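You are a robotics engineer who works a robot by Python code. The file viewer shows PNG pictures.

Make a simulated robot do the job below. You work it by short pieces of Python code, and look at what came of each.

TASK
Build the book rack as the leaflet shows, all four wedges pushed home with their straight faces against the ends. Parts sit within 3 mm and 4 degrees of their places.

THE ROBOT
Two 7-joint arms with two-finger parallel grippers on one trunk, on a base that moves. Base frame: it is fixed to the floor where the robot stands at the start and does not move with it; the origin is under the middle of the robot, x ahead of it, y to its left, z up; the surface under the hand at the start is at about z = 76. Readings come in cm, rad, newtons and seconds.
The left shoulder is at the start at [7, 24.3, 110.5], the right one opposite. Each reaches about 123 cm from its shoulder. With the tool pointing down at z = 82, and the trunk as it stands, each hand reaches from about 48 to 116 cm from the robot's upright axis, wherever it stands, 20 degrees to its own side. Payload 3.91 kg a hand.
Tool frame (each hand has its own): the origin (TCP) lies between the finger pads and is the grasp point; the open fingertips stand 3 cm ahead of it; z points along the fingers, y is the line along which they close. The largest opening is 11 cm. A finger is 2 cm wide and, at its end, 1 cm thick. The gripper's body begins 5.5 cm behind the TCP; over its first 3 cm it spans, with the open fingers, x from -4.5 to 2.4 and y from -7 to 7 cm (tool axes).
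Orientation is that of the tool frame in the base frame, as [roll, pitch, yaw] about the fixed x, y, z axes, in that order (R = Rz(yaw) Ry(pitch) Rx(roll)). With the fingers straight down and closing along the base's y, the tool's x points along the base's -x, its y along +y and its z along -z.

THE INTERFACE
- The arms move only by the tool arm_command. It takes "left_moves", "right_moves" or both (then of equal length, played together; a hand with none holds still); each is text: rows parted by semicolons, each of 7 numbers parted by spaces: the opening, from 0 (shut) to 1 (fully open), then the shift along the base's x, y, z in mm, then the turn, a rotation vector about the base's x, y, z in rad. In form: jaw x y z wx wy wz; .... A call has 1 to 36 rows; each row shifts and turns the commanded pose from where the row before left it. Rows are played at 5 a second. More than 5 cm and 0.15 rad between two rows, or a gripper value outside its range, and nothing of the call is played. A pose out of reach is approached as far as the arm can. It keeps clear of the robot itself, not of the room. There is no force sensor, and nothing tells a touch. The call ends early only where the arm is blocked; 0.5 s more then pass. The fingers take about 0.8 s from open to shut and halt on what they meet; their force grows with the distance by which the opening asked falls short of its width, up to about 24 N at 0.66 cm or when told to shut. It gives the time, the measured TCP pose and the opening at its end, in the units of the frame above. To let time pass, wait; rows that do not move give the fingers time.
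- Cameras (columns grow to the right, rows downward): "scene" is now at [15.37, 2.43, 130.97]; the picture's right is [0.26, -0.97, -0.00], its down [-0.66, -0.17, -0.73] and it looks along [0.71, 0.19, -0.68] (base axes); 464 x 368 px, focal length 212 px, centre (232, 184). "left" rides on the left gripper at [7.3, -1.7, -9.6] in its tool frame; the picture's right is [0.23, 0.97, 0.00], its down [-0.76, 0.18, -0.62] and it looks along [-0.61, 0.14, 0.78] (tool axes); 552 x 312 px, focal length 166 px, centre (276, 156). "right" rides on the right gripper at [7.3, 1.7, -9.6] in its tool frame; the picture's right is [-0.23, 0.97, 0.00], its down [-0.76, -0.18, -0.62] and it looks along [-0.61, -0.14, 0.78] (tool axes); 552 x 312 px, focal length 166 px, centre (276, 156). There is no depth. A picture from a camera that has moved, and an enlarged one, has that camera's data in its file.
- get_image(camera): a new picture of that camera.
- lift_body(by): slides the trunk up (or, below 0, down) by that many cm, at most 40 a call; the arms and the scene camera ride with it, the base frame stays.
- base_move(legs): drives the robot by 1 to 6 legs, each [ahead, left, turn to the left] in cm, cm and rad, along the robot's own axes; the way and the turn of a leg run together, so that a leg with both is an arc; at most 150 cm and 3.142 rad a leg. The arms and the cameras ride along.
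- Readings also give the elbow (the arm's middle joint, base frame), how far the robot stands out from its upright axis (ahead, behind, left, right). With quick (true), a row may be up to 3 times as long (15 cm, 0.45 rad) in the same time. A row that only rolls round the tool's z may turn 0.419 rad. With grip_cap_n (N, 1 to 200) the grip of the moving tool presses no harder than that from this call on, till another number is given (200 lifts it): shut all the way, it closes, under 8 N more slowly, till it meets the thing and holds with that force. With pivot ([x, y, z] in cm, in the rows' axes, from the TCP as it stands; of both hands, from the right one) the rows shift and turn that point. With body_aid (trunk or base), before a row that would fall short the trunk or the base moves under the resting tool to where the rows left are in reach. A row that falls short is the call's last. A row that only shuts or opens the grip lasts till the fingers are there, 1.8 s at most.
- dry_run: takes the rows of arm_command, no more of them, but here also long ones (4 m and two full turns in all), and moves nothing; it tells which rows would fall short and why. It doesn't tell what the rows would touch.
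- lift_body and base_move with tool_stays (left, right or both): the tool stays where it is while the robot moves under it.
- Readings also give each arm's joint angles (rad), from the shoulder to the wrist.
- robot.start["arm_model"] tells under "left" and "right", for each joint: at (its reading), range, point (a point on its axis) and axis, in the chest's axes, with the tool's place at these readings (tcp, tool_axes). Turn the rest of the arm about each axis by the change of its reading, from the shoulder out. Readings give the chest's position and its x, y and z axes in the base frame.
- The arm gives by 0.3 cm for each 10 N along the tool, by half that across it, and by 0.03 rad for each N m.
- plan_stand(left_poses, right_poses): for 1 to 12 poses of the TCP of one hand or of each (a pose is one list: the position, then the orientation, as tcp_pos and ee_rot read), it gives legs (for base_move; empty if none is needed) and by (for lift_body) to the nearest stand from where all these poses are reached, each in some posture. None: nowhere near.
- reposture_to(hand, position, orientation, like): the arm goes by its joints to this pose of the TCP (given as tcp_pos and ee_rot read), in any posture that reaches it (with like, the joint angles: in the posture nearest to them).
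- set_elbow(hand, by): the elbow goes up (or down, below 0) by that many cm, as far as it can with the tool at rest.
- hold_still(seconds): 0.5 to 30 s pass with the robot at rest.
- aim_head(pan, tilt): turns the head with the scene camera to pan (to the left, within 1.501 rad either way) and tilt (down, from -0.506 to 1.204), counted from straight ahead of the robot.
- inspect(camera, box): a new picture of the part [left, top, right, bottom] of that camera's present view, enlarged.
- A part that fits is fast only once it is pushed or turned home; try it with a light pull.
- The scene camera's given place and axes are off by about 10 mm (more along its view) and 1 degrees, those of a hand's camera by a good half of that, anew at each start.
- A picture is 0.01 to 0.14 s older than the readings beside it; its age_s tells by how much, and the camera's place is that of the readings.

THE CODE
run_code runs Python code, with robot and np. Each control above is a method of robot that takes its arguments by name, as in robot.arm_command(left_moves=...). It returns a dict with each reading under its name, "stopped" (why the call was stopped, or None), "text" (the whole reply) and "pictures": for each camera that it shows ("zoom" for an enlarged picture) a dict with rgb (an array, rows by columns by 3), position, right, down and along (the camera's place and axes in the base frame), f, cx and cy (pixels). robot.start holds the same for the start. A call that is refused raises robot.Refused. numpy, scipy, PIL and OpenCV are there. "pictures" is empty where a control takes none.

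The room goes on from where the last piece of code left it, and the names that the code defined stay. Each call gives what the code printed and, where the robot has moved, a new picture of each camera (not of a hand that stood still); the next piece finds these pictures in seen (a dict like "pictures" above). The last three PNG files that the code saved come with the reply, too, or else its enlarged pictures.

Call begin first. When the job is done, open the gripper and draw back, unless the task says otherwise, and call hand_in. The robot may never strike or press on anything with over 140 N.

Request:
begin()

```text
The code runs in /workdir/runs/start0.
clock: 0.0
left_tcp_pos: [60.88, 20.45, 109.04]
left_ee_rot: [-3.141, -0.002, 3.141]
left_grip_width: 11.0
left_joint angles: [1.485, 0.878, -1.073, 2.157, -1.377, 1.957, -1.838]
left_elbow: [44.27, 63.52, 109.04]
right_tcp_pos: [73.03, -26.73, 108.86]
right_ee_rot: [-3.14, 0.0, -3.142]
right_grip_width: 11.0
right_joint angles: [1.426, 0.852, -1.023, 1.881, -1.536, 2.012, -2.133]
right_elbow: [45.1, -62.67, 107.08]
trunk travel left (down, up): [-55.0, 39.0]
robot x, y, heading: [-0.24, -0.29, -0.002]
stands out: [79.5, 27.0, 72.9, 72.5]
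chest position: [1.0, -0.04, 110.4]
chest axes: [[1.0, 0.0, -0.0093], [0.0, 1.0, 0.0002], [0.0093, -0.0002, 1.0]]
head pan, tilt: [0.262, 0.737]
at 0 s; pictures: scene, right, left
```

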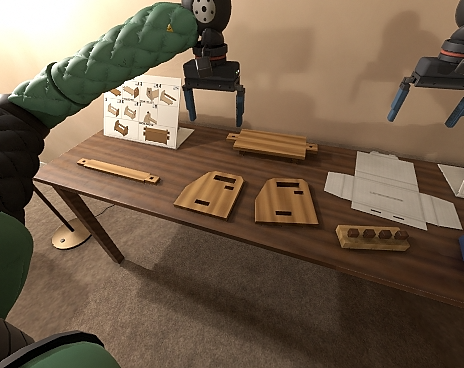

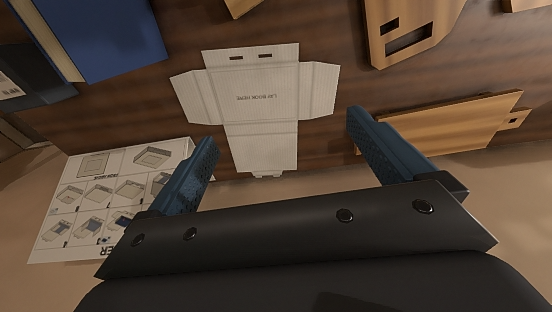

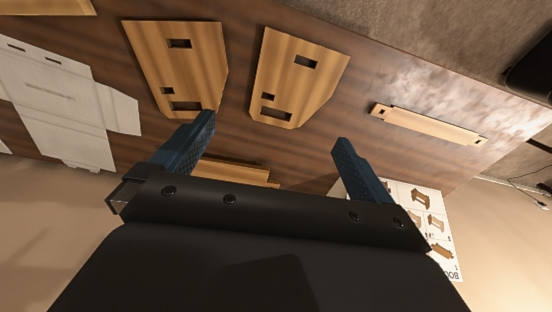

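```python
import json
for k,v in robot.start.items():
    if k not in ('pictures','text'): print(k, v)
r=robot.inspect(camera='scene', box=[95,70,195,155])
print(r['text'])
z=r['pictures']['zoom']; print({k:v for k,v in z.items() if k!='rgb'}, z['rgb'].shape)
r=robot.inspect(camera='scene', box=[160,110,330,240])
r=robot.inspect(camera='scene', box=[325,200,425,270])
```

```text
stopped None
clock 0.0
left_tcp_pos [60.88, 20.45, 109.04]
left_ee_rot [-3.141, -0.002, 3.141]
left_grip_width 11.0
left_joint angles [1.485, 0.878, -1.073, 2.157, -1.377, 1.957, -1.838]
left_elbow [44.27, 63.52, 109.04]
right_tcp_pos [73.03, -26.73, 108.86]
right_ee_rot [-3.14, 0.0, -3.142]
right_grip_width 11.0
right_joint angles [1.426, 0.852, -1.023, 1.881, -1.536, 2.012, -2.133]
right_elbow [45.1, -62.67, 107.08]
trunk travel left (down, up) [-55.0, 39.0]
robot x, y, heading [-0.24, -0.29, -0.002]
stands out [79.5, 27.0, 72.9, 72.5]
chest position [1.0, -0.04, 110.4]
chest axes [[1.0, 0.0, -0.0093], [0.0, 1.0, 0.0002], [0.0093, -0.0002, 1.0]]
head pan, tilt [0.262, 0.737]
arm_model {'left': {'at': [1.48545, 0.87755, -1.07425, 2.15723, -1.37794, 1.95599, -1.83853], 'range': [[-1.15192, 2.96706], [-0.40143, 2.56563], [-2.56563, 2.56563], [0.03491, 2.51327], [-2.86234, 2.86234], [-2.00713, 2.00713], [-3.00197, 3.00197]], 'point': [[5.97, 15.6, 0.13], [5.97, 24.27, 0.13], [16.31, 36.75, -0.66], [43.06, 63.78, -0.93], [50.31, 50.73, 5.86], [58.43, 20.4, 18.76], [58.53, 20.4, 13.26]], 'axis': [[0.0, -1.0, 0.0002], [0.0759, 0.0002, 0.9971], [-0.6372, -0.7692, 0.0486], [0.2987, -0.3046, -0.9044], [-0.2392, 0.8936, -0.3799], [0.964, 0.2653, 0.0171], [-0.0177, -0.0001, 0.9998]], 'slides': [False, False, False, False, False, False, False], 'tcp': [58.77, 20.4, -0.24], 'tool_axes': [[-0.9998, -0.0008,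 -0.0177], [-0.0008, 1.0, 0.0001], [0.0177, 0.0001, -0.9998]]}, 'right': {'at': [1.42611, 0.85137, -1.02329, 1.88094, -1.53641, 2.01271, -2.13244], 'range': [[-1.15192, 2.96706], [-0.40143, 2.56563], [-2.56563, 2.56563], [0.03491, 2.51327], [-2.86234, 2.86234], [-2.00713, 2.00713], [-3.00197, 3.00197]], 'point': [[5.97, -15.57, 0.13], [5.97, -24.23, 0.13], [16.56, -36.44, -1.31], [43.9, -62.82, -3.07], [54.57, -52.62, 4.06], [70.65, -26.64, 18.84], [70.75, -26.64, 13.35]], 'axis': [[0.0, -1.0, 0.0002], [-0.1349, -0.0001, -0.9909], [0.6529, -0.7522, -0.0888], [-0.2728, -0.3429, 0.8989], [0.4737, 0.7654, 0.4357], [-0.8463, 0.5325, -0.0155], [0.0178, -0.0007, -0.9998]], 'slides': [False, False, False, False, False, False, False], 'tcp': [70.99, -26.65, -0.15], 'tool_axes': [[-0.9998, -0.0001, -0.0178], [-0.0001, 1.0, -0.0007], [0.0178, -0.0007, -0.9998]]}}
4.33 times; it has an f, cx and cy of its own
{'position': array([ 15.37,   2.43, 130.97]), 'right': array([ 0.2588, -0.9659, -0.0026]), 'down': array([-0.6559, -0.1738, -0.7345]), 'along': array([ 0.7091,  0.1918, -0.6786]), 'f': 919.2, 'cx': 608.7, 'cy': 493.6, 'age_s': 0.096} (368, 464, 3)
at 0 s; pictures: 002_zoom.png, 003_zoom.png, 004_zoom.png
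```

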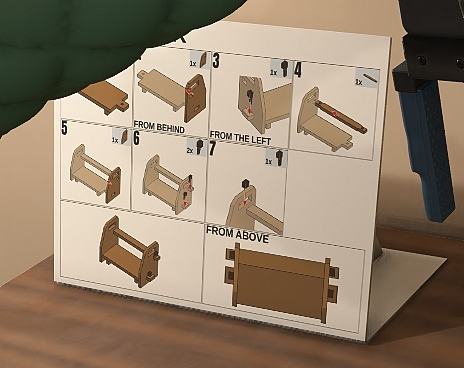

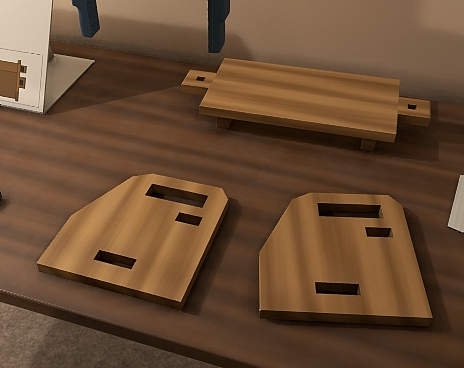

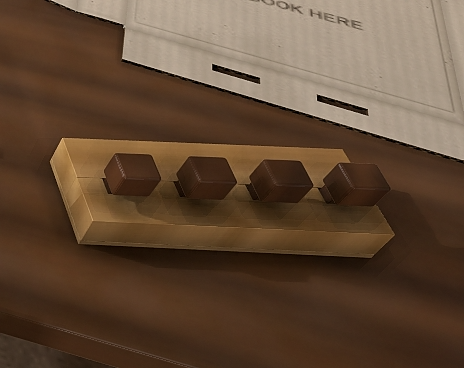

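```python
from PIL import Image
def save(p,name,scale=1):
    im=Image.fromarray(p['rgb'])
    if scale!=1: im=im.resize((int(im.width*scale),int(im.height*scale)),Image.LANCZOS)
    im.save(name)
r=robot.inspect(camera='scene', box=[100,76,145,112]); save(r['pictures']['zoom'],'a.png',2)
r=robot.inspect(camera='scene', box=[138,76,183,112]); save(r['pictures']['zoom'],'b.png',2)
r=robot.inspect(camera='scene', box=[104,94,168,144]); save(r['pictures']['zoom'],'c.png',2)
```

```text
at 0 s; pictures: a.png, b.png, c.png
```

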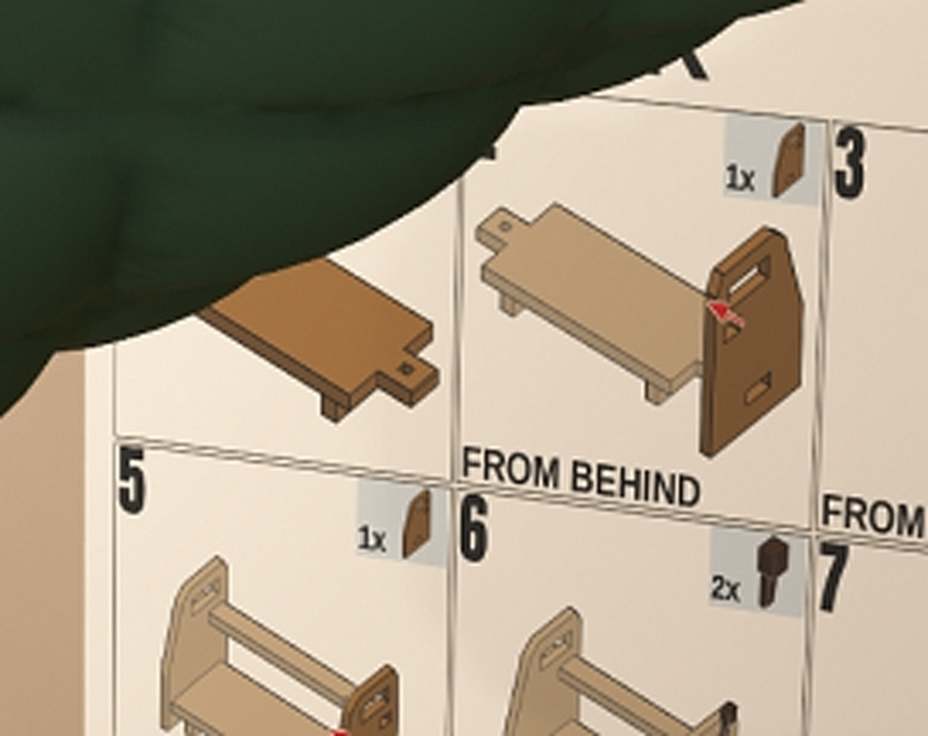

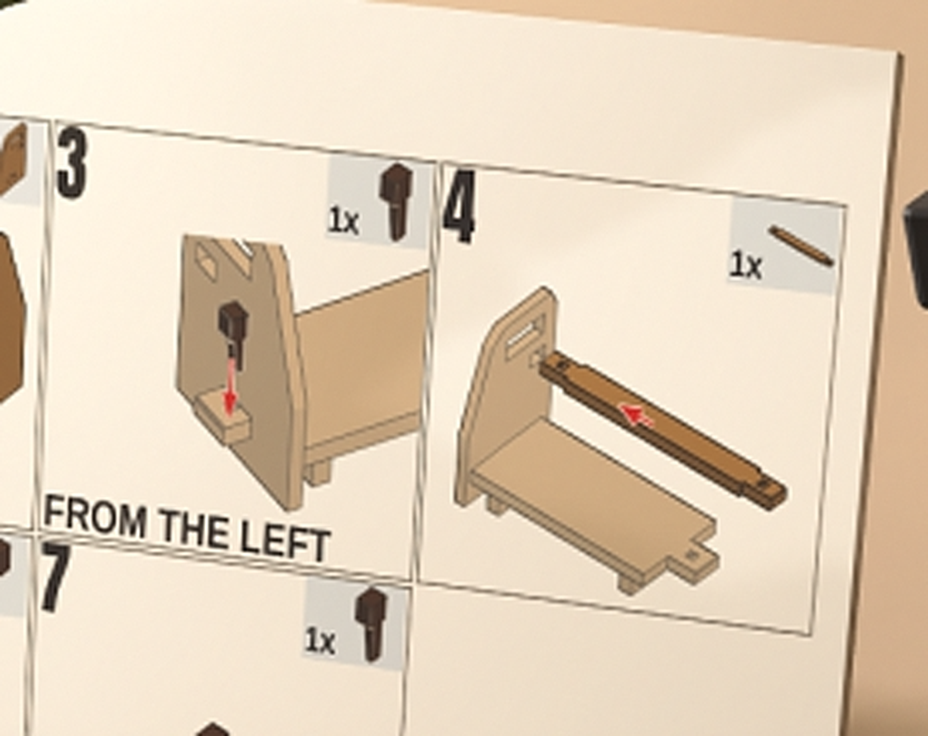

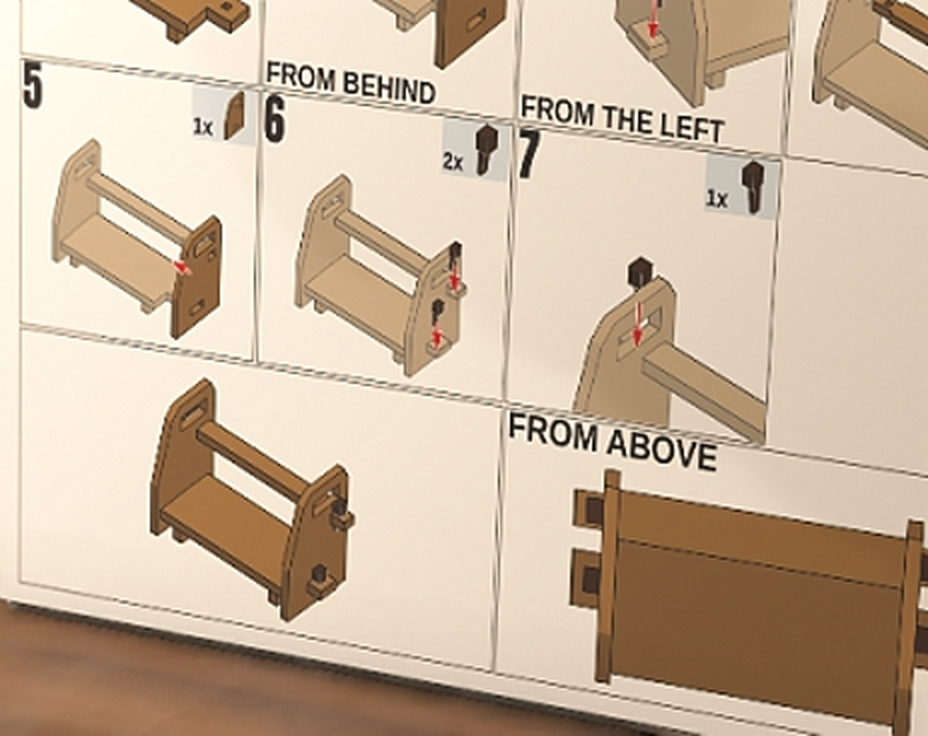

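```python
from scipy.spatial.transform import Rotation as Rot
import cv2
np.set_printoptions(precision=2,suppress=True,linewidth=160)
def ray(p,u,v):
    d=np.array(p['along'])+np.array(p['right'])*(u-p['cx'])/p['f']+np.array(p['down'])*(v-p['cy'])/p['f']
    return np.array(p['position'],float),d/np.linalg.norm(d)
def onz(p,u,v,z):
    o,d=ray(p,u,v); return o+d*(z-o[2])/d[2]
def proj(p,X):
    X=np.atleast_2d(X)-np.array(p['position'])
    a=X@np.array(p['along'])
    return np.c_[p['cx']+p['f']*(X@np.array(p['right']))/a,p['cy']+p['f']*(X@np.array(p['down']))/a]
def tri(obs):
    A=np.zeros((3,3));b=np.zeros(3)
    for p,u,v in obs:
        o,d=ray(p,u,v);M=np.eye(3)-np.outer(d,d);A+=M;b+=M@o
    X=np.linalg.solve(A,b)
    return X,[float(np.linalg.norm(np.cross(X-ray(*o)[0],ray(*o)[1]))) for o in obs]
S0=robot.start['pictures']['scene'];L0=robot.start['pictures']['left'];R0=robot.start['pictures']['right']
for n,(u,v) in dict(tabFL=(32,177),tabF=(464,313),tabBL=(103,129),tabB=(464,173),leafL=(107,136),leafR=(176,149),leafB=(195,130),e1a=(174,204),e1b=(227,220),e1c=(244,180),e2a=(255,222),e2b=(318,225),e2c=(304,179),railL=(78,162),railR=(159,181),wedgeL=(341,248),wedgeR=(405,253),box1=(324,192),box2=(357,151),box3=(427,230),book=(458,240)).items():
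    print(n,onz(S0,u,v,76))
for n,(u,v) in dict(shFL=(233,147),shFR=(305,155),shBL=(241,130),shBR=(306,137)).items():
    print(n,onz(S0,u,v,80))
r=robot.inspect(camera='scene', box=[215,105,325,175]); save(r['pictures']['zoom'],'a.png',2)
r=robot.inspect(camera='scene', box=[68,135,168,205]); save(r['pictures']['zoom'],'b.png',2)
r=robot.inspect(camera='scene', box=[130,112,180,152]); save(r['pictures']['zoom'],'c.png',2)
```

```text
tabFL [56.43 95.81 76.  ]
tabF [ 44.29 -44.82  76.  ]
tabBL [96.88 95.46 76.  ]
tabB [103.02 -70.6   76.  ]
leafL [91.21 88.47 76.  ]
leafR [89.31 49.35 76.  ]
leafB [108.32  47.67  76.  ]
e1a [57.8  34.75 76.  ]
e1b [55.88 15.1  76.  ]
e1c [76.22 14.04 76.  ]
e2a [57.41  6.23 76.  ]
e2b [ 61.36 -13.16  76.  ]
e2c [82.8 -8.5 76. ]
railL [69.31 85.76 76.  ]
railR [67.21 45.79 76.  ]
wedgeL [ 54.66 -19.31  76.  ]
wedgeR [ 57.63 -36.54  76.  ]
box1 [ 77.27 -15.7   76.  ]
box2 [108.95 -31.55  76.  ]
box3 [ 68.02 -45.53  76.  ]
book [ 66.35 -52.99  76.  ]
shFL [91.71 22.57 80.  ]
shFR [93.49 -7.83 80.  ]
shBL [107.27  22.64  80.  ]
shBR [108.51  -8.06  80.  ]
at 0 s; pictures: a.png, b.png, c.png
```

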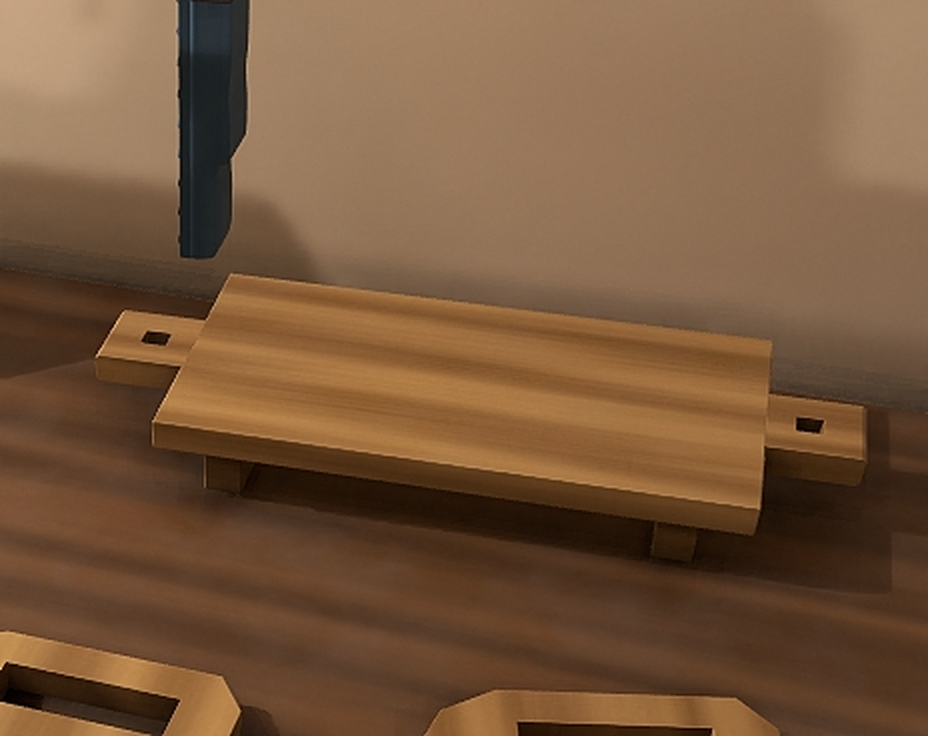

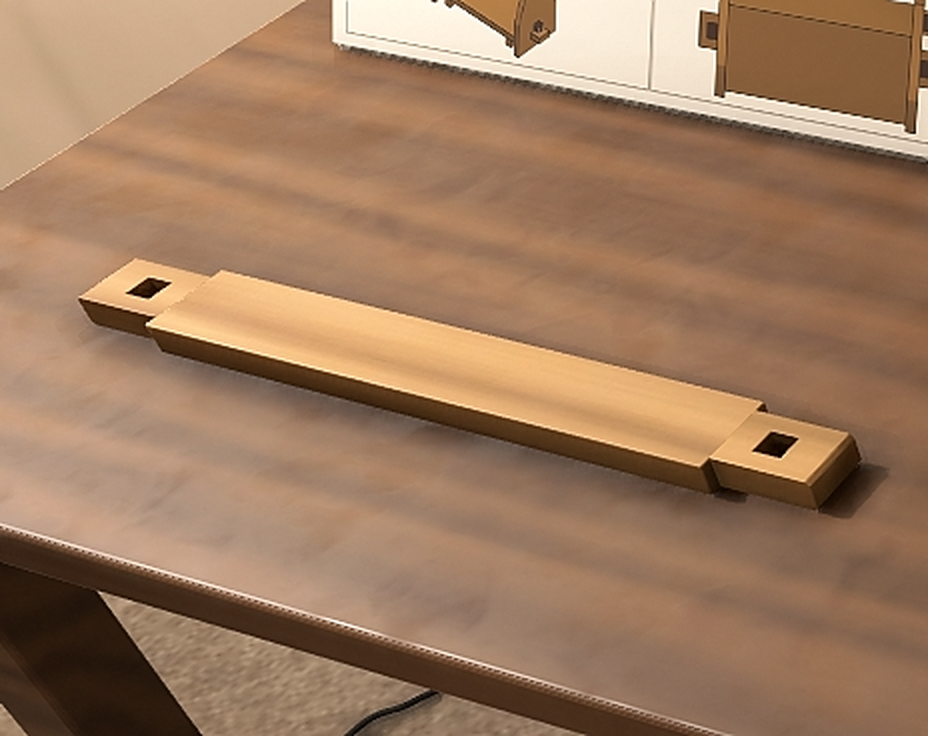

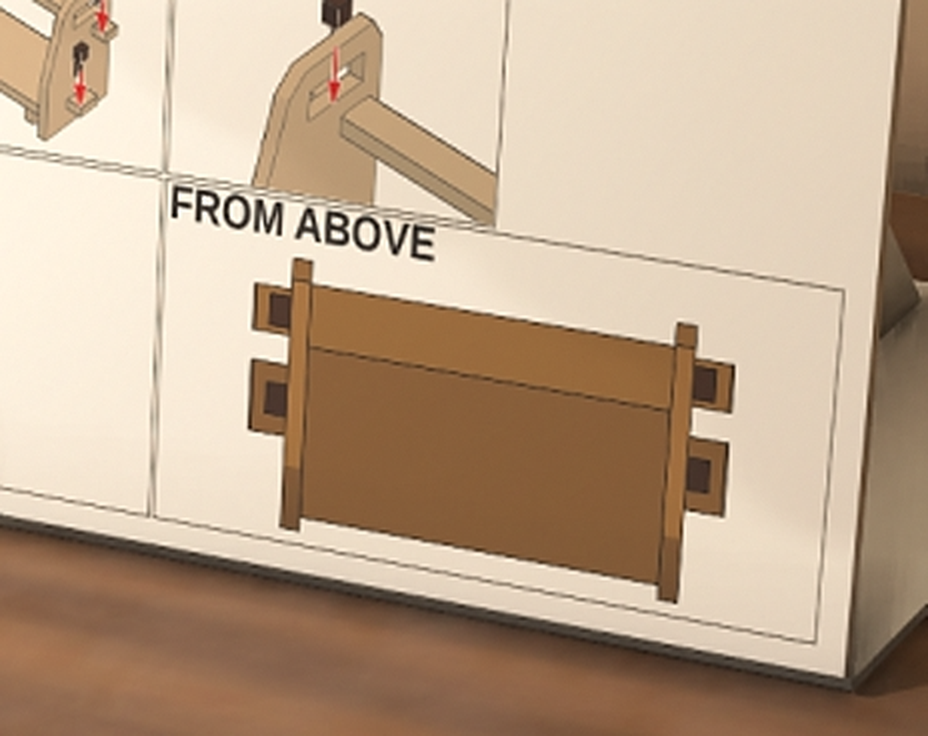

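```python
import time
r=robot.aim_head(pan=-0.35,tilt=0.737); print(r['text'])
save(r['pictures']['scene'],'a.png',2) if r['pictures'] else None
S1=robot.get_image(camera='scene')['pictures']['scene']
print({k:v for k,v in S1.items() if k!='rgb'})
```

```text
clock: 1.4
left_tcp_pos: [60.83, 20.38, 108.95]
left_ee_rot: [-3.141, -0.002, 3.141]
left_grip_width: 11.0
left_joint angles: [1.485, 0.878, -1.073, 2.157, -1.377, 1.957, -1.84]
left_elbow: [43.96, 63.87, 109.17]
right_tcp_pos: [73.04, -26.72, 108.87]
right_ee_rot: [-3.14, -0.002, -3.142]
right_grip_width: 11.0
right_joint angles: [1.426, 0.85, -1.023, 1.88, -1.536, 2.014, -2.133]
right_elbow: [45.1, -62.67, 107.08]
trunk travel left (down, up): [-55.0, 39.0]
robot x, y, heading: [-0.24, -0.29, -0.002]
stands out: [79.5, 27.0, 73.0, 72.5]
chest position: [1.0, -0.04, 110.4]
chest axes: [[1.0, 0.0, -0.0093], [0.0, 1.0, 0.0002], [0.0093, -0.0002, 1.0]]
head pan, tilt: [-0.351, 0.737]
{'position': array([ 15.12,  -3.27, 130.97]), 'right': array([-0.34, -0.94,  0.  ]), 'down': array([-0.64,  0.23, -0.73]), 'along': array([ 0.69, -0.25, -0.68]), 'f': 212.3, 'cx': 232.0, 'cy': 184.0, 'age_s': 0.107}
at 1 s; pictures: scene
```

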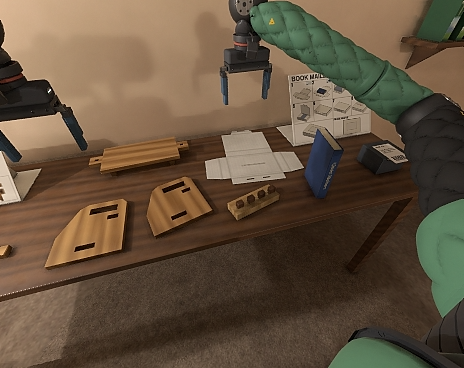

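```python
import pickle
ST={}
def upd(r):
    for k,v in r.items():
        if k not in('pictures','text'): ST[k]=v
    return r
upd(robot.start); upd(r)
def pose(h):
    return np.array(ST[h+'_tcp_pos'],float), Rot.from_euler('xyz',ST[h+'_ee_rot']).as_matrix()
JAW={'left':1.0,'right':1.0}
def Rz(a): return Rot.from_euler('z',a,degrees=True).as_matrix()
def Ry(a): return Rot.from_euler('y',a,degrees=True).as_matrix()
def Rx(a): return Rot.from_euler('x',a,degrees=True).as_matrix()
DOWN=np.diag([-1.,1,-1])
def rv(R): return Rot.from_matrix(R).as_rotvec()
def rows_between(p0,R0,p1,R1,jaw,step=3.0,astep=0.12,n=None):
    dp=np.array(p1,float)-p0; w=rv(R1@R0.T)
    if n is None: n=max(1,int(np.ceil(max(np.linalg.norm(dp)/step,np.linalg.norm(w)/astep))))
    return [[jaw,*(dp*10/n),*(w/n)] for i in range(n)]
def fmt(rows): return '; '.join(' '.join('%.5f'%x for x in r) for r in rows)
def show(h):
    p,R=pose(h); print(h,'p',p,'rpy',np.degrees(ST[h+'_ee_rot']),'w',ST[h+'_grip_width'],'q',ST[h+'_joint angles'],'elb',ST[h+'_elbow'])
def play(h,rows,**kw):
    for i in range(0,len(rows),36):
        r=upd(robot.arm_command(**{h+'_moves':fmt(rows[i:i+36])},**kw))
        if r['stopped']:
            print('STOPPED',r['stopped']); return r
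    return r
def go(h,p1,R1=None,jaw=None,step=3.0,astep=0.12,**kw):
    p0,R0=pose(h)
    if R1 is None: R1=R0
    if jaw is not None: JAW[h]=jaw
    r=play(h,rows_between(p0,R0,p1,R1,JAW[h],step,astep),**kw)
    p,R=pose(h)
    print(h,'err',p-np.array(p1),np.degrees(rv(R@R1.T)),'w',ST[h+'_grip_width'])
    return r
def dry(h,poses):
    p0,R0=pose(h);rows=[]
    for p,R in poses:
        rows+=rows_between(p0,R0,p,R,JAW[h],n=1);p0,R0=np.array(p,float),R
    r=robot.dry_run(**{h+'_moves':fmt(rows)}); print(r['text']); return r
def pic(c): 
    r=robot.get_image(camera=c); return r['pictures'][c]
r=dry('left',[([72,18,98],DOWN)])
r=go('left',[72,18,98],DOWN); show('left')
print(r['text']); print({k:v for k,v in r['pictures']['left'].items() if k!='rgb'})
np.set_printoptions(precision=5); print(r['pictures']['left']['right'], r['pictures']['left']['position']); np.set_printoptions(precision=2)
```

```text
every row is in reach
left err [-0.18  0.03  0.16] [0.03 0.11 0.03] w 11.0
left p [71.82 18.03 98.16] rpy [ 179.97   -0.11 -179.97] w 11.0 q [1.515, 0.815, -1.367, 1.953, -1.553, 1.733, -2.005] elb [46.67, 61.08, 109.76]
clock: 3.8
left_tcp_pos: [71.82, 18.03, 98.16]
left_ee_rot: [3.141, -0.002, -3.141]
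left_grip_width: 11.0
left_joint angles: [1.515, 0.815, -1.367, 1.953, -1.553, 1.733, -2.005]
left_elbow: [46.67, 61.08, 109.76]
right_tcp_pos: [73.02, -26.76, 108.85]
right_ee_rot: [-3.14, -0.002, -3.142]
right_grip_width: 11.0
right_joint angles: [1.415, 0.853, -1.019, 1.887, -1.543, 2.011, -2.133]
right_elbow: [45.19, -62.84, 107.25]
left joints allow a turn about the tool's z of: [0.873, -4.887]
trunk travel left (down, up): [-55.0, 39.0]
robot x, y, heading: [-0.24, -0.29, -0.002]
stands out: [79.5, 27.0, 69.7, 72.6]
chest position: [1.06, -0.22, 111.03]
chest axes: [[1.0, 0.0, -0.0098], [0.0001, 1.0, 0.0004], [0.0098, -0.0004, 1.0]]
head pan, tilt: [-0.351, 0.737]
Traceback (most recent call last):
  File "code5", line 47, in <module>
    print(r['text']); print({k:v for k,v in r['pictures']['left'].items() if k!='rgb'})
                                            ~~~~~~~~~~~~~^^^^^^^^
KeyError: 'left'
at 4 s; pictures: scene, left
```

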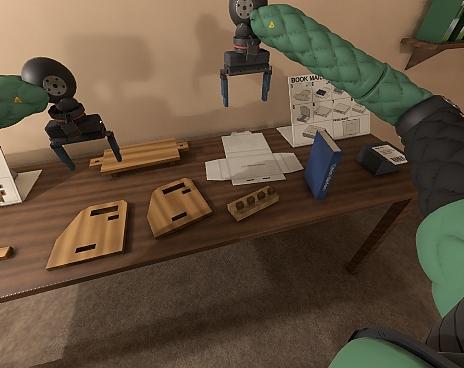

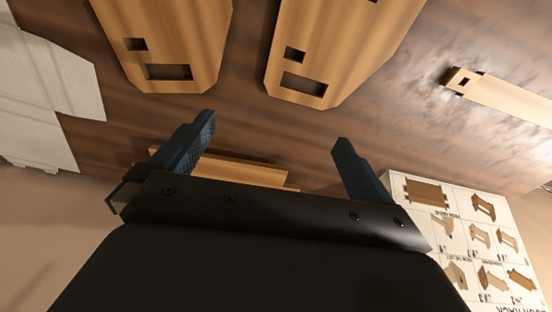

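```python
SZ={'left':(552,312),'right':(552,312),'scene':(464,368)}
PICS={}
def hires(cam,k=4,name=None,tiles=None):
    W,H=SZ[cam]; big=np.zeros((H*k,W*k,3),np.uint8); tw,th=W/k,H/k; out=None
    for j in range(k):
        for i in range(k):
            if tiles is not None and not tiles(i,j): continue
            z=robot.inspect(camera=cam,box=[i*tw,j*th,(i+1)*tw,(j+1)*th])['pictures']['zoom']
            big[j*H:(j+1)*H,i*W:(i+1)*W]=z['rgb']
            if out is None:
                out={kk:v for kk,v in z.items() if kk!='rgb'}; out['cx']=z['cx']+i*W; out['cy']=z['cy']+j*H
            else:
                assert abs(z['cx']+i*W-out['cx'])<0.3 and abs(z['cy']+j*H-out['cy'])<0.3,(z['cx'],z['cy'],i,j,out)
    out['rgb']=big; out['cam']=cam; out['st']=dict(ST)
    if name: PICS[name]=out; pickle.dump(out,open('pic_%s.pkl'%name,'wb'))
    return out
t=time.time()
p=hires('left',4,'L1'); print(time.time()-t,{k:v for k,v in p.items() if k not in('rgb','st')})
print(repr(p['right'].tolist()),p['position'].tolist())
save(p,'a.png',0.7)
z=robot.inspect(camera='left',box=[375,165,552,312])['pictures']['zoom']
Image.fromarray(z['rgb']).rotate(180).resize((1104,624),Image.LANCZOS).save('b.png')
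upd(robot.aim_head(pan=0.6,tilt=0.5))
z=robot.get_image(camera='scene')['pictures']['scene']; save(z,'c.png',2)
```

```text
4.819394826889038 {'position': array([ 64.77,  16.19, 107.75]), 'right': array([-0.23,  0.97,  0.  ]), 'down': array([0.76, 0.18, 0.62]), 'along': array([ 0.61,  0.14, -0.78]), 'f': 664.8, 'cx': 1104.0, 'cy': 624.0, 'age_s': 0.096, 'cam': 'left'}
[-0.2283, 0.9736, 0.0011] [64.77, 16.19, 107.75]
at 5 s; pictures: scene, a.png, b.png, c.png
```

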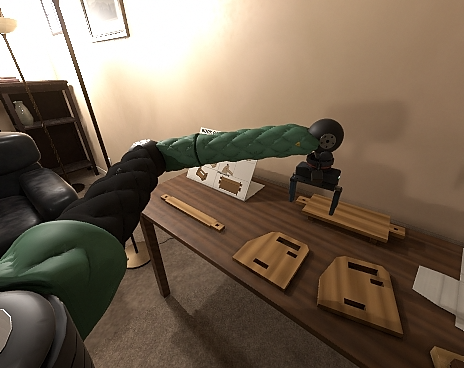

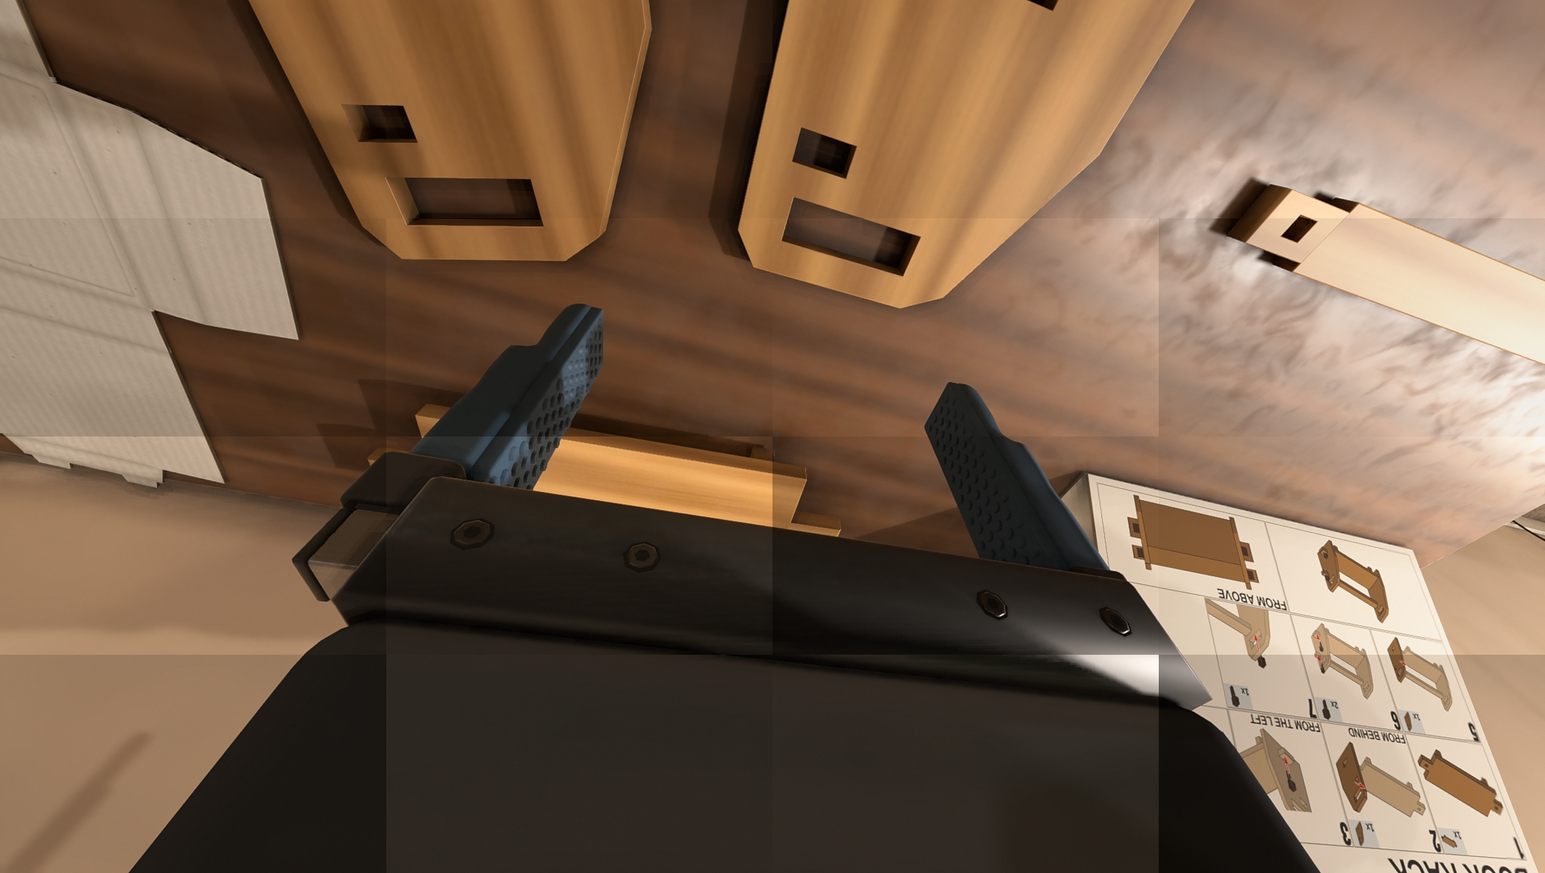

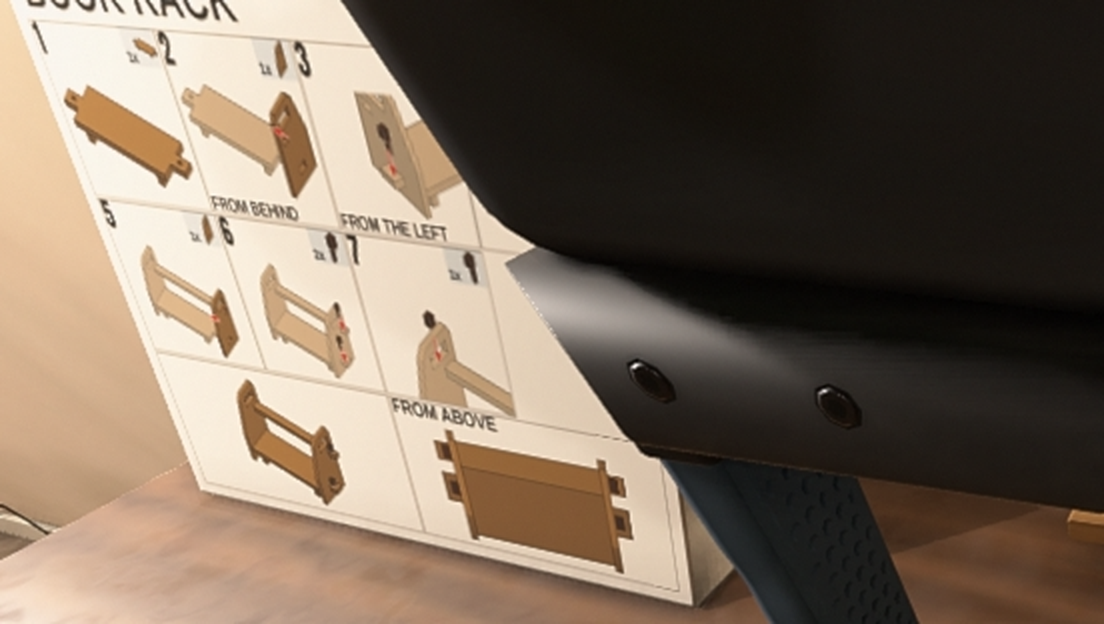

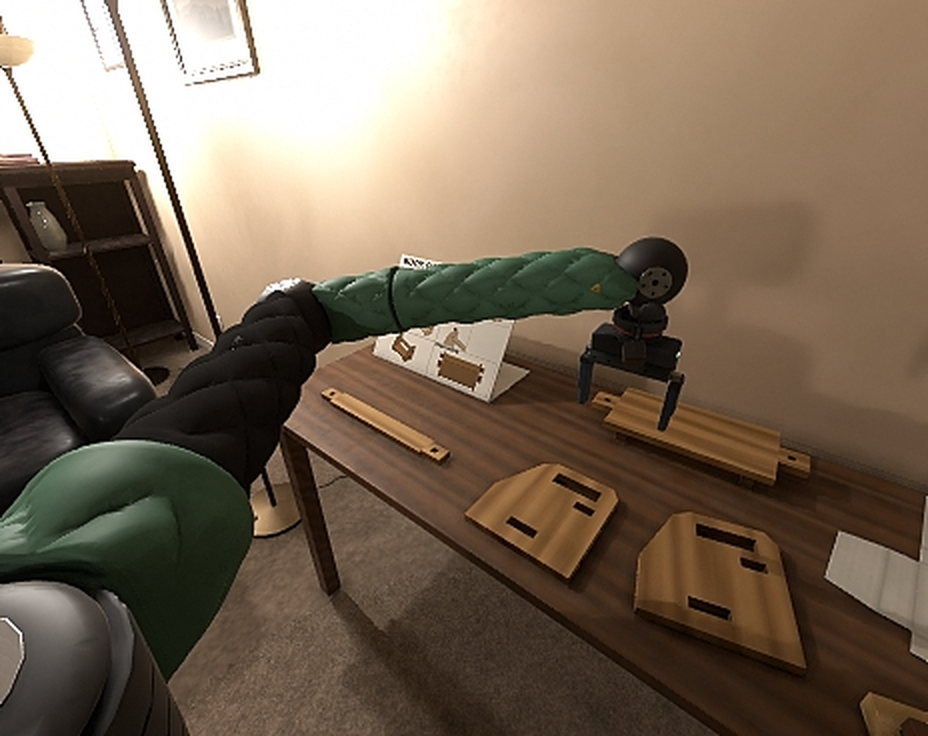

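```python
def hires(cam,k=4,name=None,tiles=None):
    W,H=SZ[cam]; tw,th=W//k,H//k; out=None
    base=robot.get_image(camera=cam)['pictures'][cam]
    big=cv2.resize(base['rgb'],(W*k,H*k),interpolation=cv2.INTER_CUBIC)
    for j in range(k):
        for i in range(k):
            if tiles is not None and not tiles(i,j): continue
            z=robot.inspect(camera=cam,box=[i*tw,j*th,(i+1)*tw,(j+1)*th])['pictures']['zoom']
            ref=big[j*H:(j+1)*H,i*W:(i+1)*W].astype(float); t=z['rgb'].astype(float)
            g=(ref.mean((0,1))+1)/(t.mean((0,1))+1)
            big[j*H:(j+1)*H,i*W:(i+1)*W]=np.clip(t*g,0,255).astype(np.uint8)
            if out is None:
                out={kk:v for kk,v in z.items() if kk!='rgb'}; out['cx']=z['cx']+i*W; out['cy']=z['cy']+j*H
    out['rgb']=big; out['cam']=cam; out['st']=dict(ST); out['k']=k
    if name: PICS[name]=out; pickle.dump(out,open('pic_%s.pkl'%name,'wb'))
    return out
def sheet(names,fn,w=900,cols=2):
    ims=[Image.fromarray((PICS[n] if isinstance(n,str) else n)['rgb']) for n in names]
    ims=[im.resize((w,int(im.height*w/im.width)),Image.LANCZOS) for im in ims]
    h=max(im.height for im in ims); S=Image.new('RGB',(w*cols,h*((len(ims)+cols-1)//cols)))
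    for i,im in enumerate(ims): S.paste(im,((i%cols)*w,(i//cols)*h))
    S.save(fn)
upd(robot.aim_head(pan=0.1,tilt=0.72))
views=[('L2',[60,20,93],DOWN),('L3',[60,30,93],Rz(-35)@DOWN),('L4',[68,8,94],Rz(50)@DOWN),('L5',[70,14,92],Rz(100)@DOWN),('L6',[76,20,94],Rz(170)@DOWN)]
dry('left',[(p,R) for n,p,R in views])
```

```text
every row is in reach
at 7 s; pictures: scene
```

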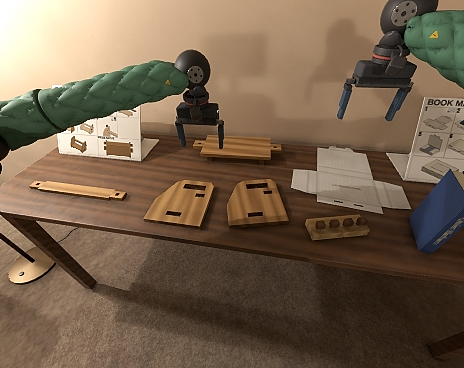

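```python
for n,p,R in views:
    r=go('left',p,R)
    if r['stopped']: break
    upd(robot.hold_still(seconds=0.5))
    hires('left',4,n)
show('left')
sheet(['L2','L3','L4','L5','L6'],'a.png')
```

```text
left err [ 0.02  0.01 -0.03] [ 0.09 -0.06  0.15] w 11.0
left err [ 0.04 -0.03  0.09] [-0.06 -0.03 -0.1 ] w 11.0
left err [ 0.13 -0.24  0.08] [0.38 0.1  0.05] w 11.0
left err [-0.1   0.1  -0.25] [-0.29 -0.02  0.42] w 11.0
left err [0.07 0.06 0.05] [0.08 0.28 0.03] w 11.0
left p [76.04 20.04 94.05] rpy [-179.97    0.29  -10.08] w 11.0 q [1.485, 0.812, -1.395, 1.857, -1.599, 1.695, 0.864] elb [46.87, 60.64, 107.6]
at 20 s; pictures: scene, left, a.png
```

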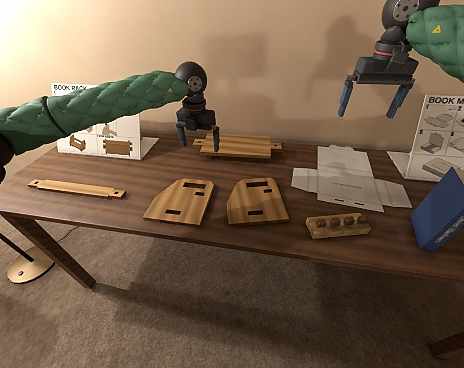

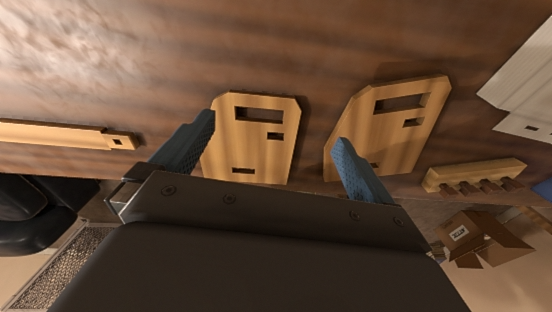

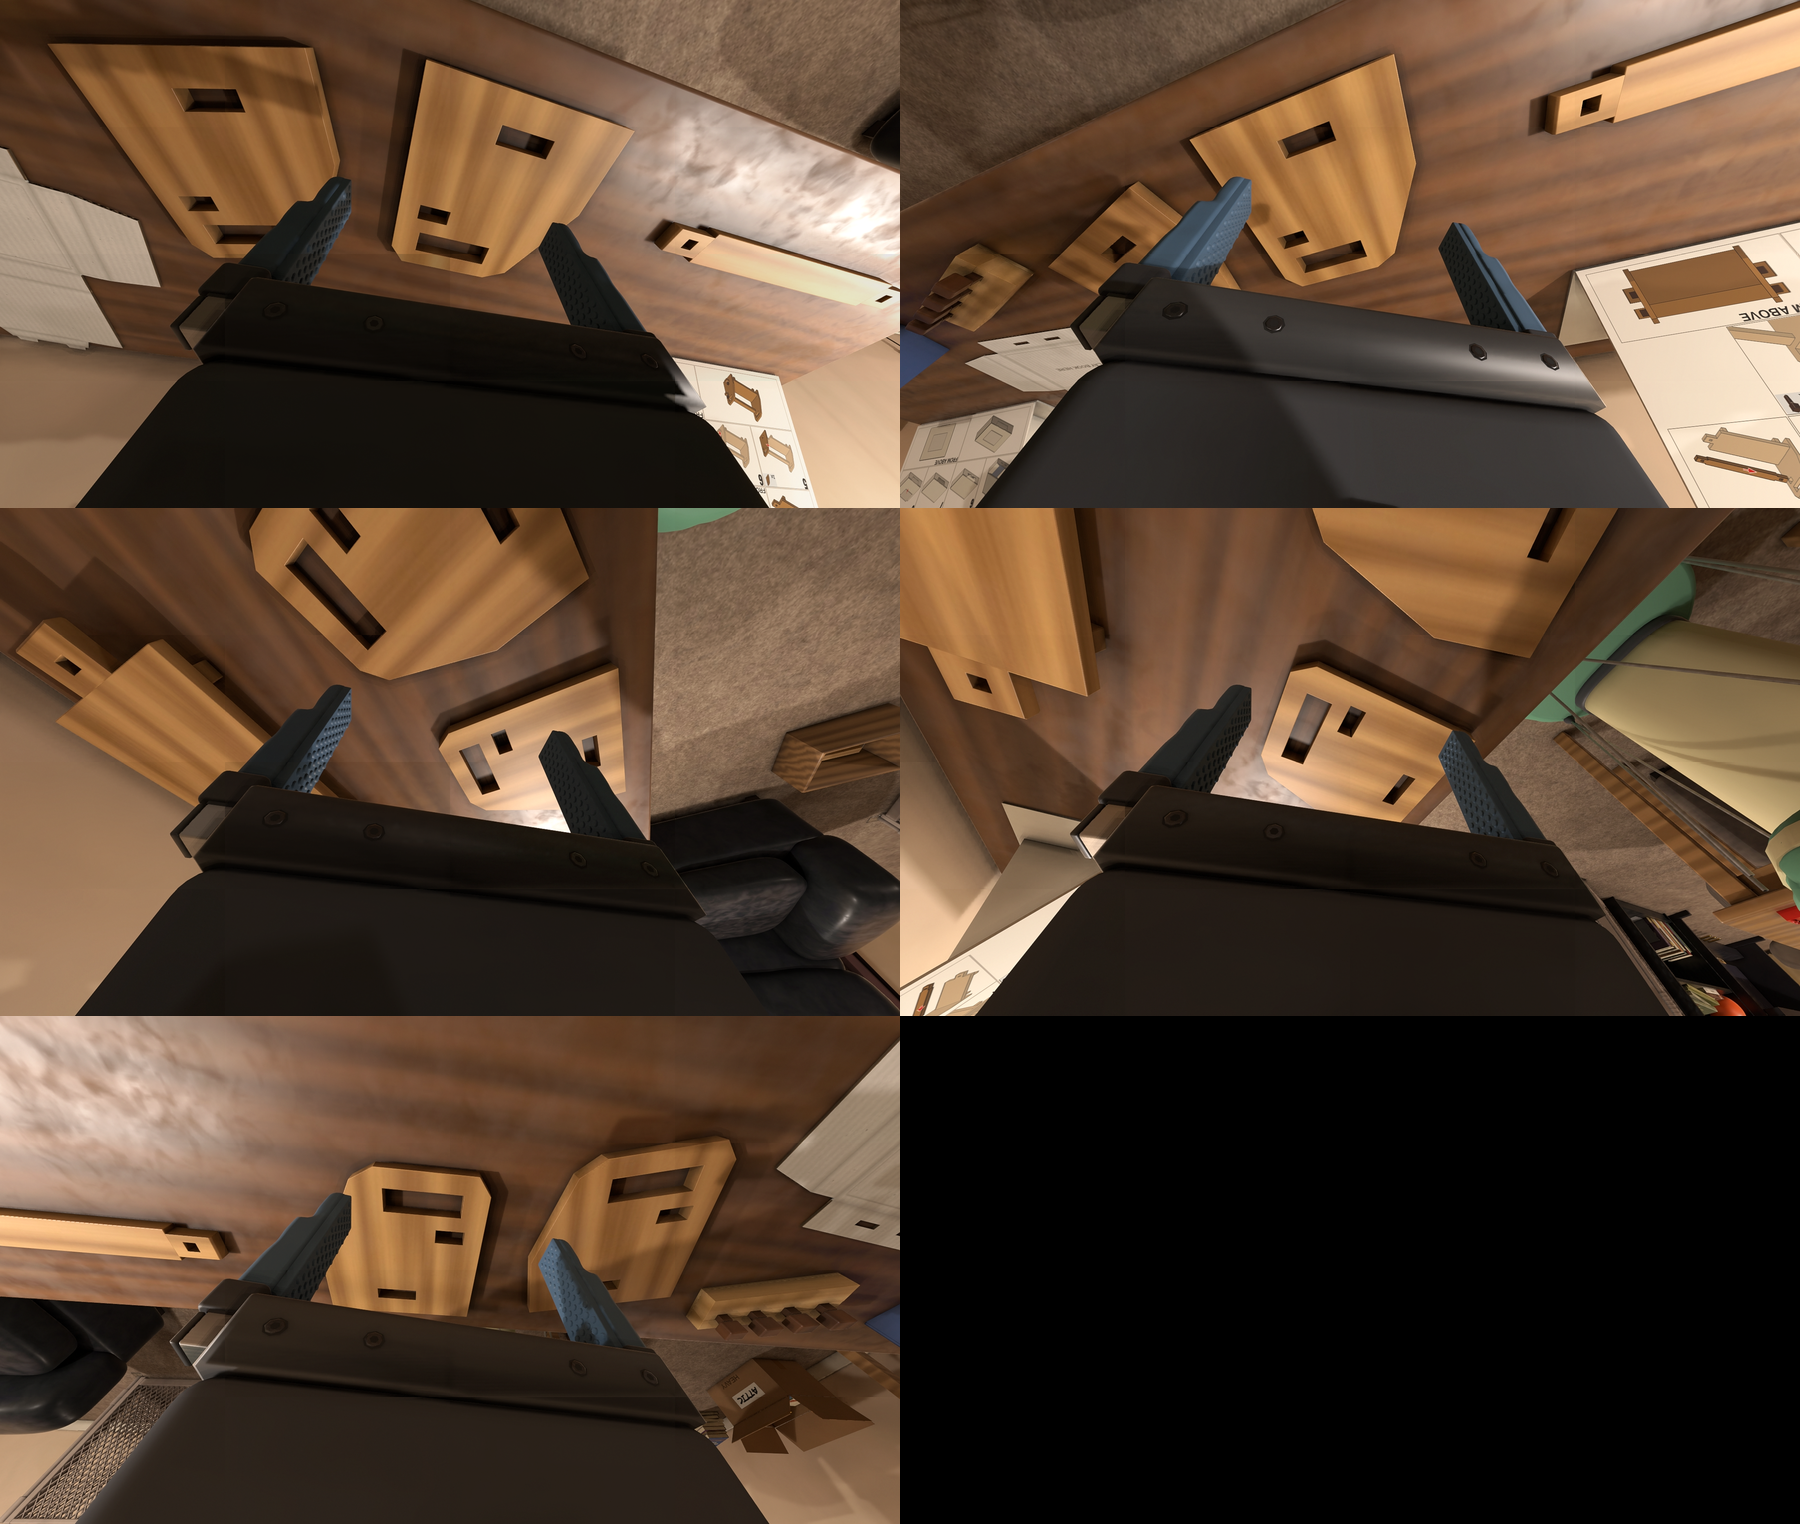

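```python
from scipy.optimize import least_squares
s=2208/900
clicks={
'L2':(0,0,{'E1':dict(BB=(427,60),BF=(633,129),FK=(579,217),TF1=(503,272),TF2=(484,278),TB2=(397,259),TB1=(392,245),s0=(503,124),s1=(554,140),s2=(546,159),s3=(496,144),r0=(421,204),r1=(450,211),r2=(446,225),r3=(417,218),h0=(420,233),h1=(489,249),h2=(483,266),h3=(415,250)),
          'E2':dict(BB=(50,43),BF=(311,47),FK=(339,163),s0=(173,88),s1=(237,89),s2=(245,112),s3=(186,111),TB1=(190,243),TB2=(210,258))}),
'L3':(900,0,{'E1':dict(BB=(1189,140),BF=(1394,54),FK=(1416,163),TF1=(1396,254),TF2=(1382,266),TB2=(1293,286),TB1=(1275,276),s0=(1279,141),s1=(1331,121),s2=(1336,140),s3=(1286,159),h0=(1303,258),h1=(1362,241),h2=(1365,256),h3=(1309,272))}),
'L4':(0,508,{'E2':dict(BF=(588,577),FK=(499,650),TF1=(388,679),TF2=(358,671),TB2=(256,571),TB1=(250,531),h0=(305,540),h1=(385,632),h2=(368,650),h3=(286,565)),'E1':dict(BB=(618,669),TB1=(452,733),TB2=(439,749))}),
'L6':(0,1016,{'E1':dict(BB=(467,1316),TB1=(491,1197),TB2=(480,1177),TF2=(373,1168),h3=(464,1196),h2=(383,1188),h1=(383,1211),h0=(461,1218),r3=(465,1232),r2=(435,1230),r1=(435,1242),r0=(463,1245)),
           'E2':dict(TB1=(736,1158),TB2=(729,1140),TF2=(608,1160),BF=(528,1312),h3=(701,1166),h2=(614,1180),h1=(607,1203),h0=(692,1191))}),
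}
pn=['BB','BF','FK','TF1','TF2','TB2','TB1','s0','s1','s2','s3','r0','r1','r2','r3','h0','h1','h2','h3']
def camfix(p,c,e=None):
    q=dict(p); B=np.c_[p['right'],p['down'],p['along']]
    U,_,Vt=np.linalg.svd(B);B=U@Vt
    d=np.array(c[:6],float)+(0 if e is None else e)
    q['position']=np.array(p['position'])+B@d[:3]
    B=B@Rot.from_rotvec(d[3:6]).as_matrix()
    q['right'],q['down'],q['along']=B.T; q['f']=p['f']*(1+c[6])
    return q
init={k:onz(PICS['L2'],u*s,v*s,77.5) for k,(u,v) in clicks['L2'][2]['E1'].items()}
o=init['BB'];ud=init['BB']-init['BF'];ud/=np.linalg.norm(ud);vd=np.cross([0,0,1],ud)
loc0=np.array([[(init[k]-o)@ud,(init[k]-o)@vd] for k in pn])
def unpack(x):
    return x[:7],x[7],{'E1':x[8:11],'E2':x[11:14]},x[14:].reshape(-1,2)
def res(x):
    c,z,P,loc=unpack(x);out=[]
    for n,(ox,oy,d) in clicks.items():
        q=camfix(PICS[n],c)
        for e,pts in d.items():
            R=Rz(np.degrees(P[e][2]))
            for k,(u,v) in pts.items():
                X=R@np.r_[loc[pn.index(k)],0]+[P[e][0],P[e][1],z]
                out+=list((proj(q,X)[0]-[(u-ox+.5)*s,(v-oy+.5)*s])/2)
    out+=[loc[0,0]*100,loc[0,1]*100,loc[1,1]*100]+list(c[:3]/0.5)+list(c[3:6]/0.01)+[c[6]/0.003]
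    return np.array(out)
a1=np.arctan2(ud[1],ud[0])
x0=np.r_[np.zeros(7),77.5,o[0],o[1],a1,60,-13,a1+0.25,loc0.ravel()]
sol=least_squares(res,x0,loss='soft_l1');c,z,P,loc=unpack(sol.x)
print(np.sqrt(np.mean(sol.fun**2)),np.abs(sol.fun).max());print(c[:3],np.degrees(c[3:6]),c[6],z,P)
for k,l in zip(pn,loc):print(k,l)
```

```text
2.063813733223996 12.748600546510431
[-0.46 -0.32 -0.33] [ 0.17  0.42 -0.01] 0.0015348202401566362 76.90097088277598 {'E1': array([54.04, 16.49, -1.61]), 'E2': array([ 59.61, -11.05,  -1.35])}
BB [ 0. -0.]
BF [-18.97   0.  ]
FK [-19.09   8.95]
TF1 [-14.39  19.18]
TF2 [-12.04  20.54]
TB2 [-1.37 20.55]
TB1 [ 0.07 18.55]
s0 [-7.46  2.73]
s1 [-12.55   2.75]
s2 [-12.49   4.42]
s3 [-7.46  4.43]
r0 [-2.13 12.3 ]
r1 [-5.38 12.34]
r2 [-5.45 14.08]
r3 [-2.1 14.1]
h0 [-2.84 15.91]
h1 [-11.23  15.98]
h2 [-11.13  18.48]
h3 [-2.81 18.43]
at 20 s; pictures: none, as the robot has not moved
```

```python
i=0
for n,(ox,oy,d) in clicks.items():
    for e,pts in d.items():
        for k in pts:
            rr=sol.fun[i:i+2]*2;i+=2
            if np.linalg.norm(rr)>5: print(n,e,k,rr)
def crop(p,box,fn=None,scale=1,segs=None,pts=None,grid=None):
    x0,y0,x1,y1=[int(b) for b in box]
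    H,W=p['rgb'].shape[:2];x0=max(x0,0);y0=max(y0,0);x1=min(x1,W);y1=min(y1,H)
    im=cv2.resize(p['rgb'][y0:y1,x0:x1],None,fx=scale,fy=scale,interpolation=cv2.INTER_CUBIC).copy()
    T=lambda uv:tuple(int(round(a*16)) for a in ((np.array(uv)-[x0,y0])*scale-0.5))
    if segs is not None:
        for a,b in segs:
            if min((np.array([a,b])-p['position'])@p['along'])<0.5: continue
            uv=proj(p,np.array([a,b]))
            if np.abs(uv).max()<2e4: cv2.line(im,T(uv[0]),T(uv[1]),(0,255,255),1,cv2.LINE_AA,4)
    if pts is not None:
        for uv in proj(p,np.array(pts)): cv2.circle(im,T(uv),3*16,(0,255,0),1,cv2.LINE_AA,4)
    if grid:
        for g in range((x0//grid+1)*grid,x1,grid):
            cv2.line(im,(int((g-x0)*scale),0),(int((g-x0)*scale),8),(255,255,0),1);cv2.putText(im,str(g),(int((g-x0)*scale)+2,20),0,0.4,(255,255,0),1)
        for g in range((y0//grid+1)*grid,y1,grid):
            cv2.line(im,(0,int((g-y0)*scale)),(8,int((g-y0)*scale)),(255,255,0),1);cv2.putText(im,str(g),(10,int((g-y0)*scale)+4),0,0.4,(255,255,0),1)
    if fn: Image.fromarray(im).save(fn)
    return im
loops=[list(range(7)),[7,8,9,10],[11,12,13,14],[15,16,17,18]]
def endsegs(P,z,loc):
    X=(Rz(np.degrees(P[2]))@np.c_[loc,np.zeros(len(loc))].T).T+[P[0],P[1],z]
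    return [(X[l[i]],X[l[(i+1)%len(l)]]) for l in loops for i in range(len(l))]
sg=endsegs(P['E1'],z,loc)+endsegs(P['E2'],z,loc)
crop(camfix(PICS['L3'],c),[600,80,1400,780],'a.png',1.5,sg)
crop(camfix(PICS['L4'],c),[550,0,1600,800],'b.png',1.2,sg)
crop(camfix(PICS['L6'],c),[750,250,1900,800],'c.png',1.3,sg)
```

```text
L2 E1 BF [2.43 5.8 ]
L2 E1 TB2 [8.96 4.24]
L2 E1 h2 [-5.17 -3.55]
L2 E2 BF [-12.95   3.52]
L2 E2 FK [-6.7   5.93]
L2 E2 TB2 [ 6.93 -1.11]
L3 E1 TF1 [-4.97 -2.11]
L3 E1 TF2 [-8.93 -0.28]
L3 E1 TB2 [22.   -0.42]
L3 E1 TB1 [25.5   5.55]
L3 E1 h0 [-15.91  -0.05]
L3 E1 h3 [-9.82  0.53]
L4 E2 TF2 [ 8.21 -2.1 ]
L4 E2 TB2 [ 0.44 -6.01]
L4 E1 TB1 [-8.48 -0.91]
at 20 s; pictures: a.png, b.png, c.png
```

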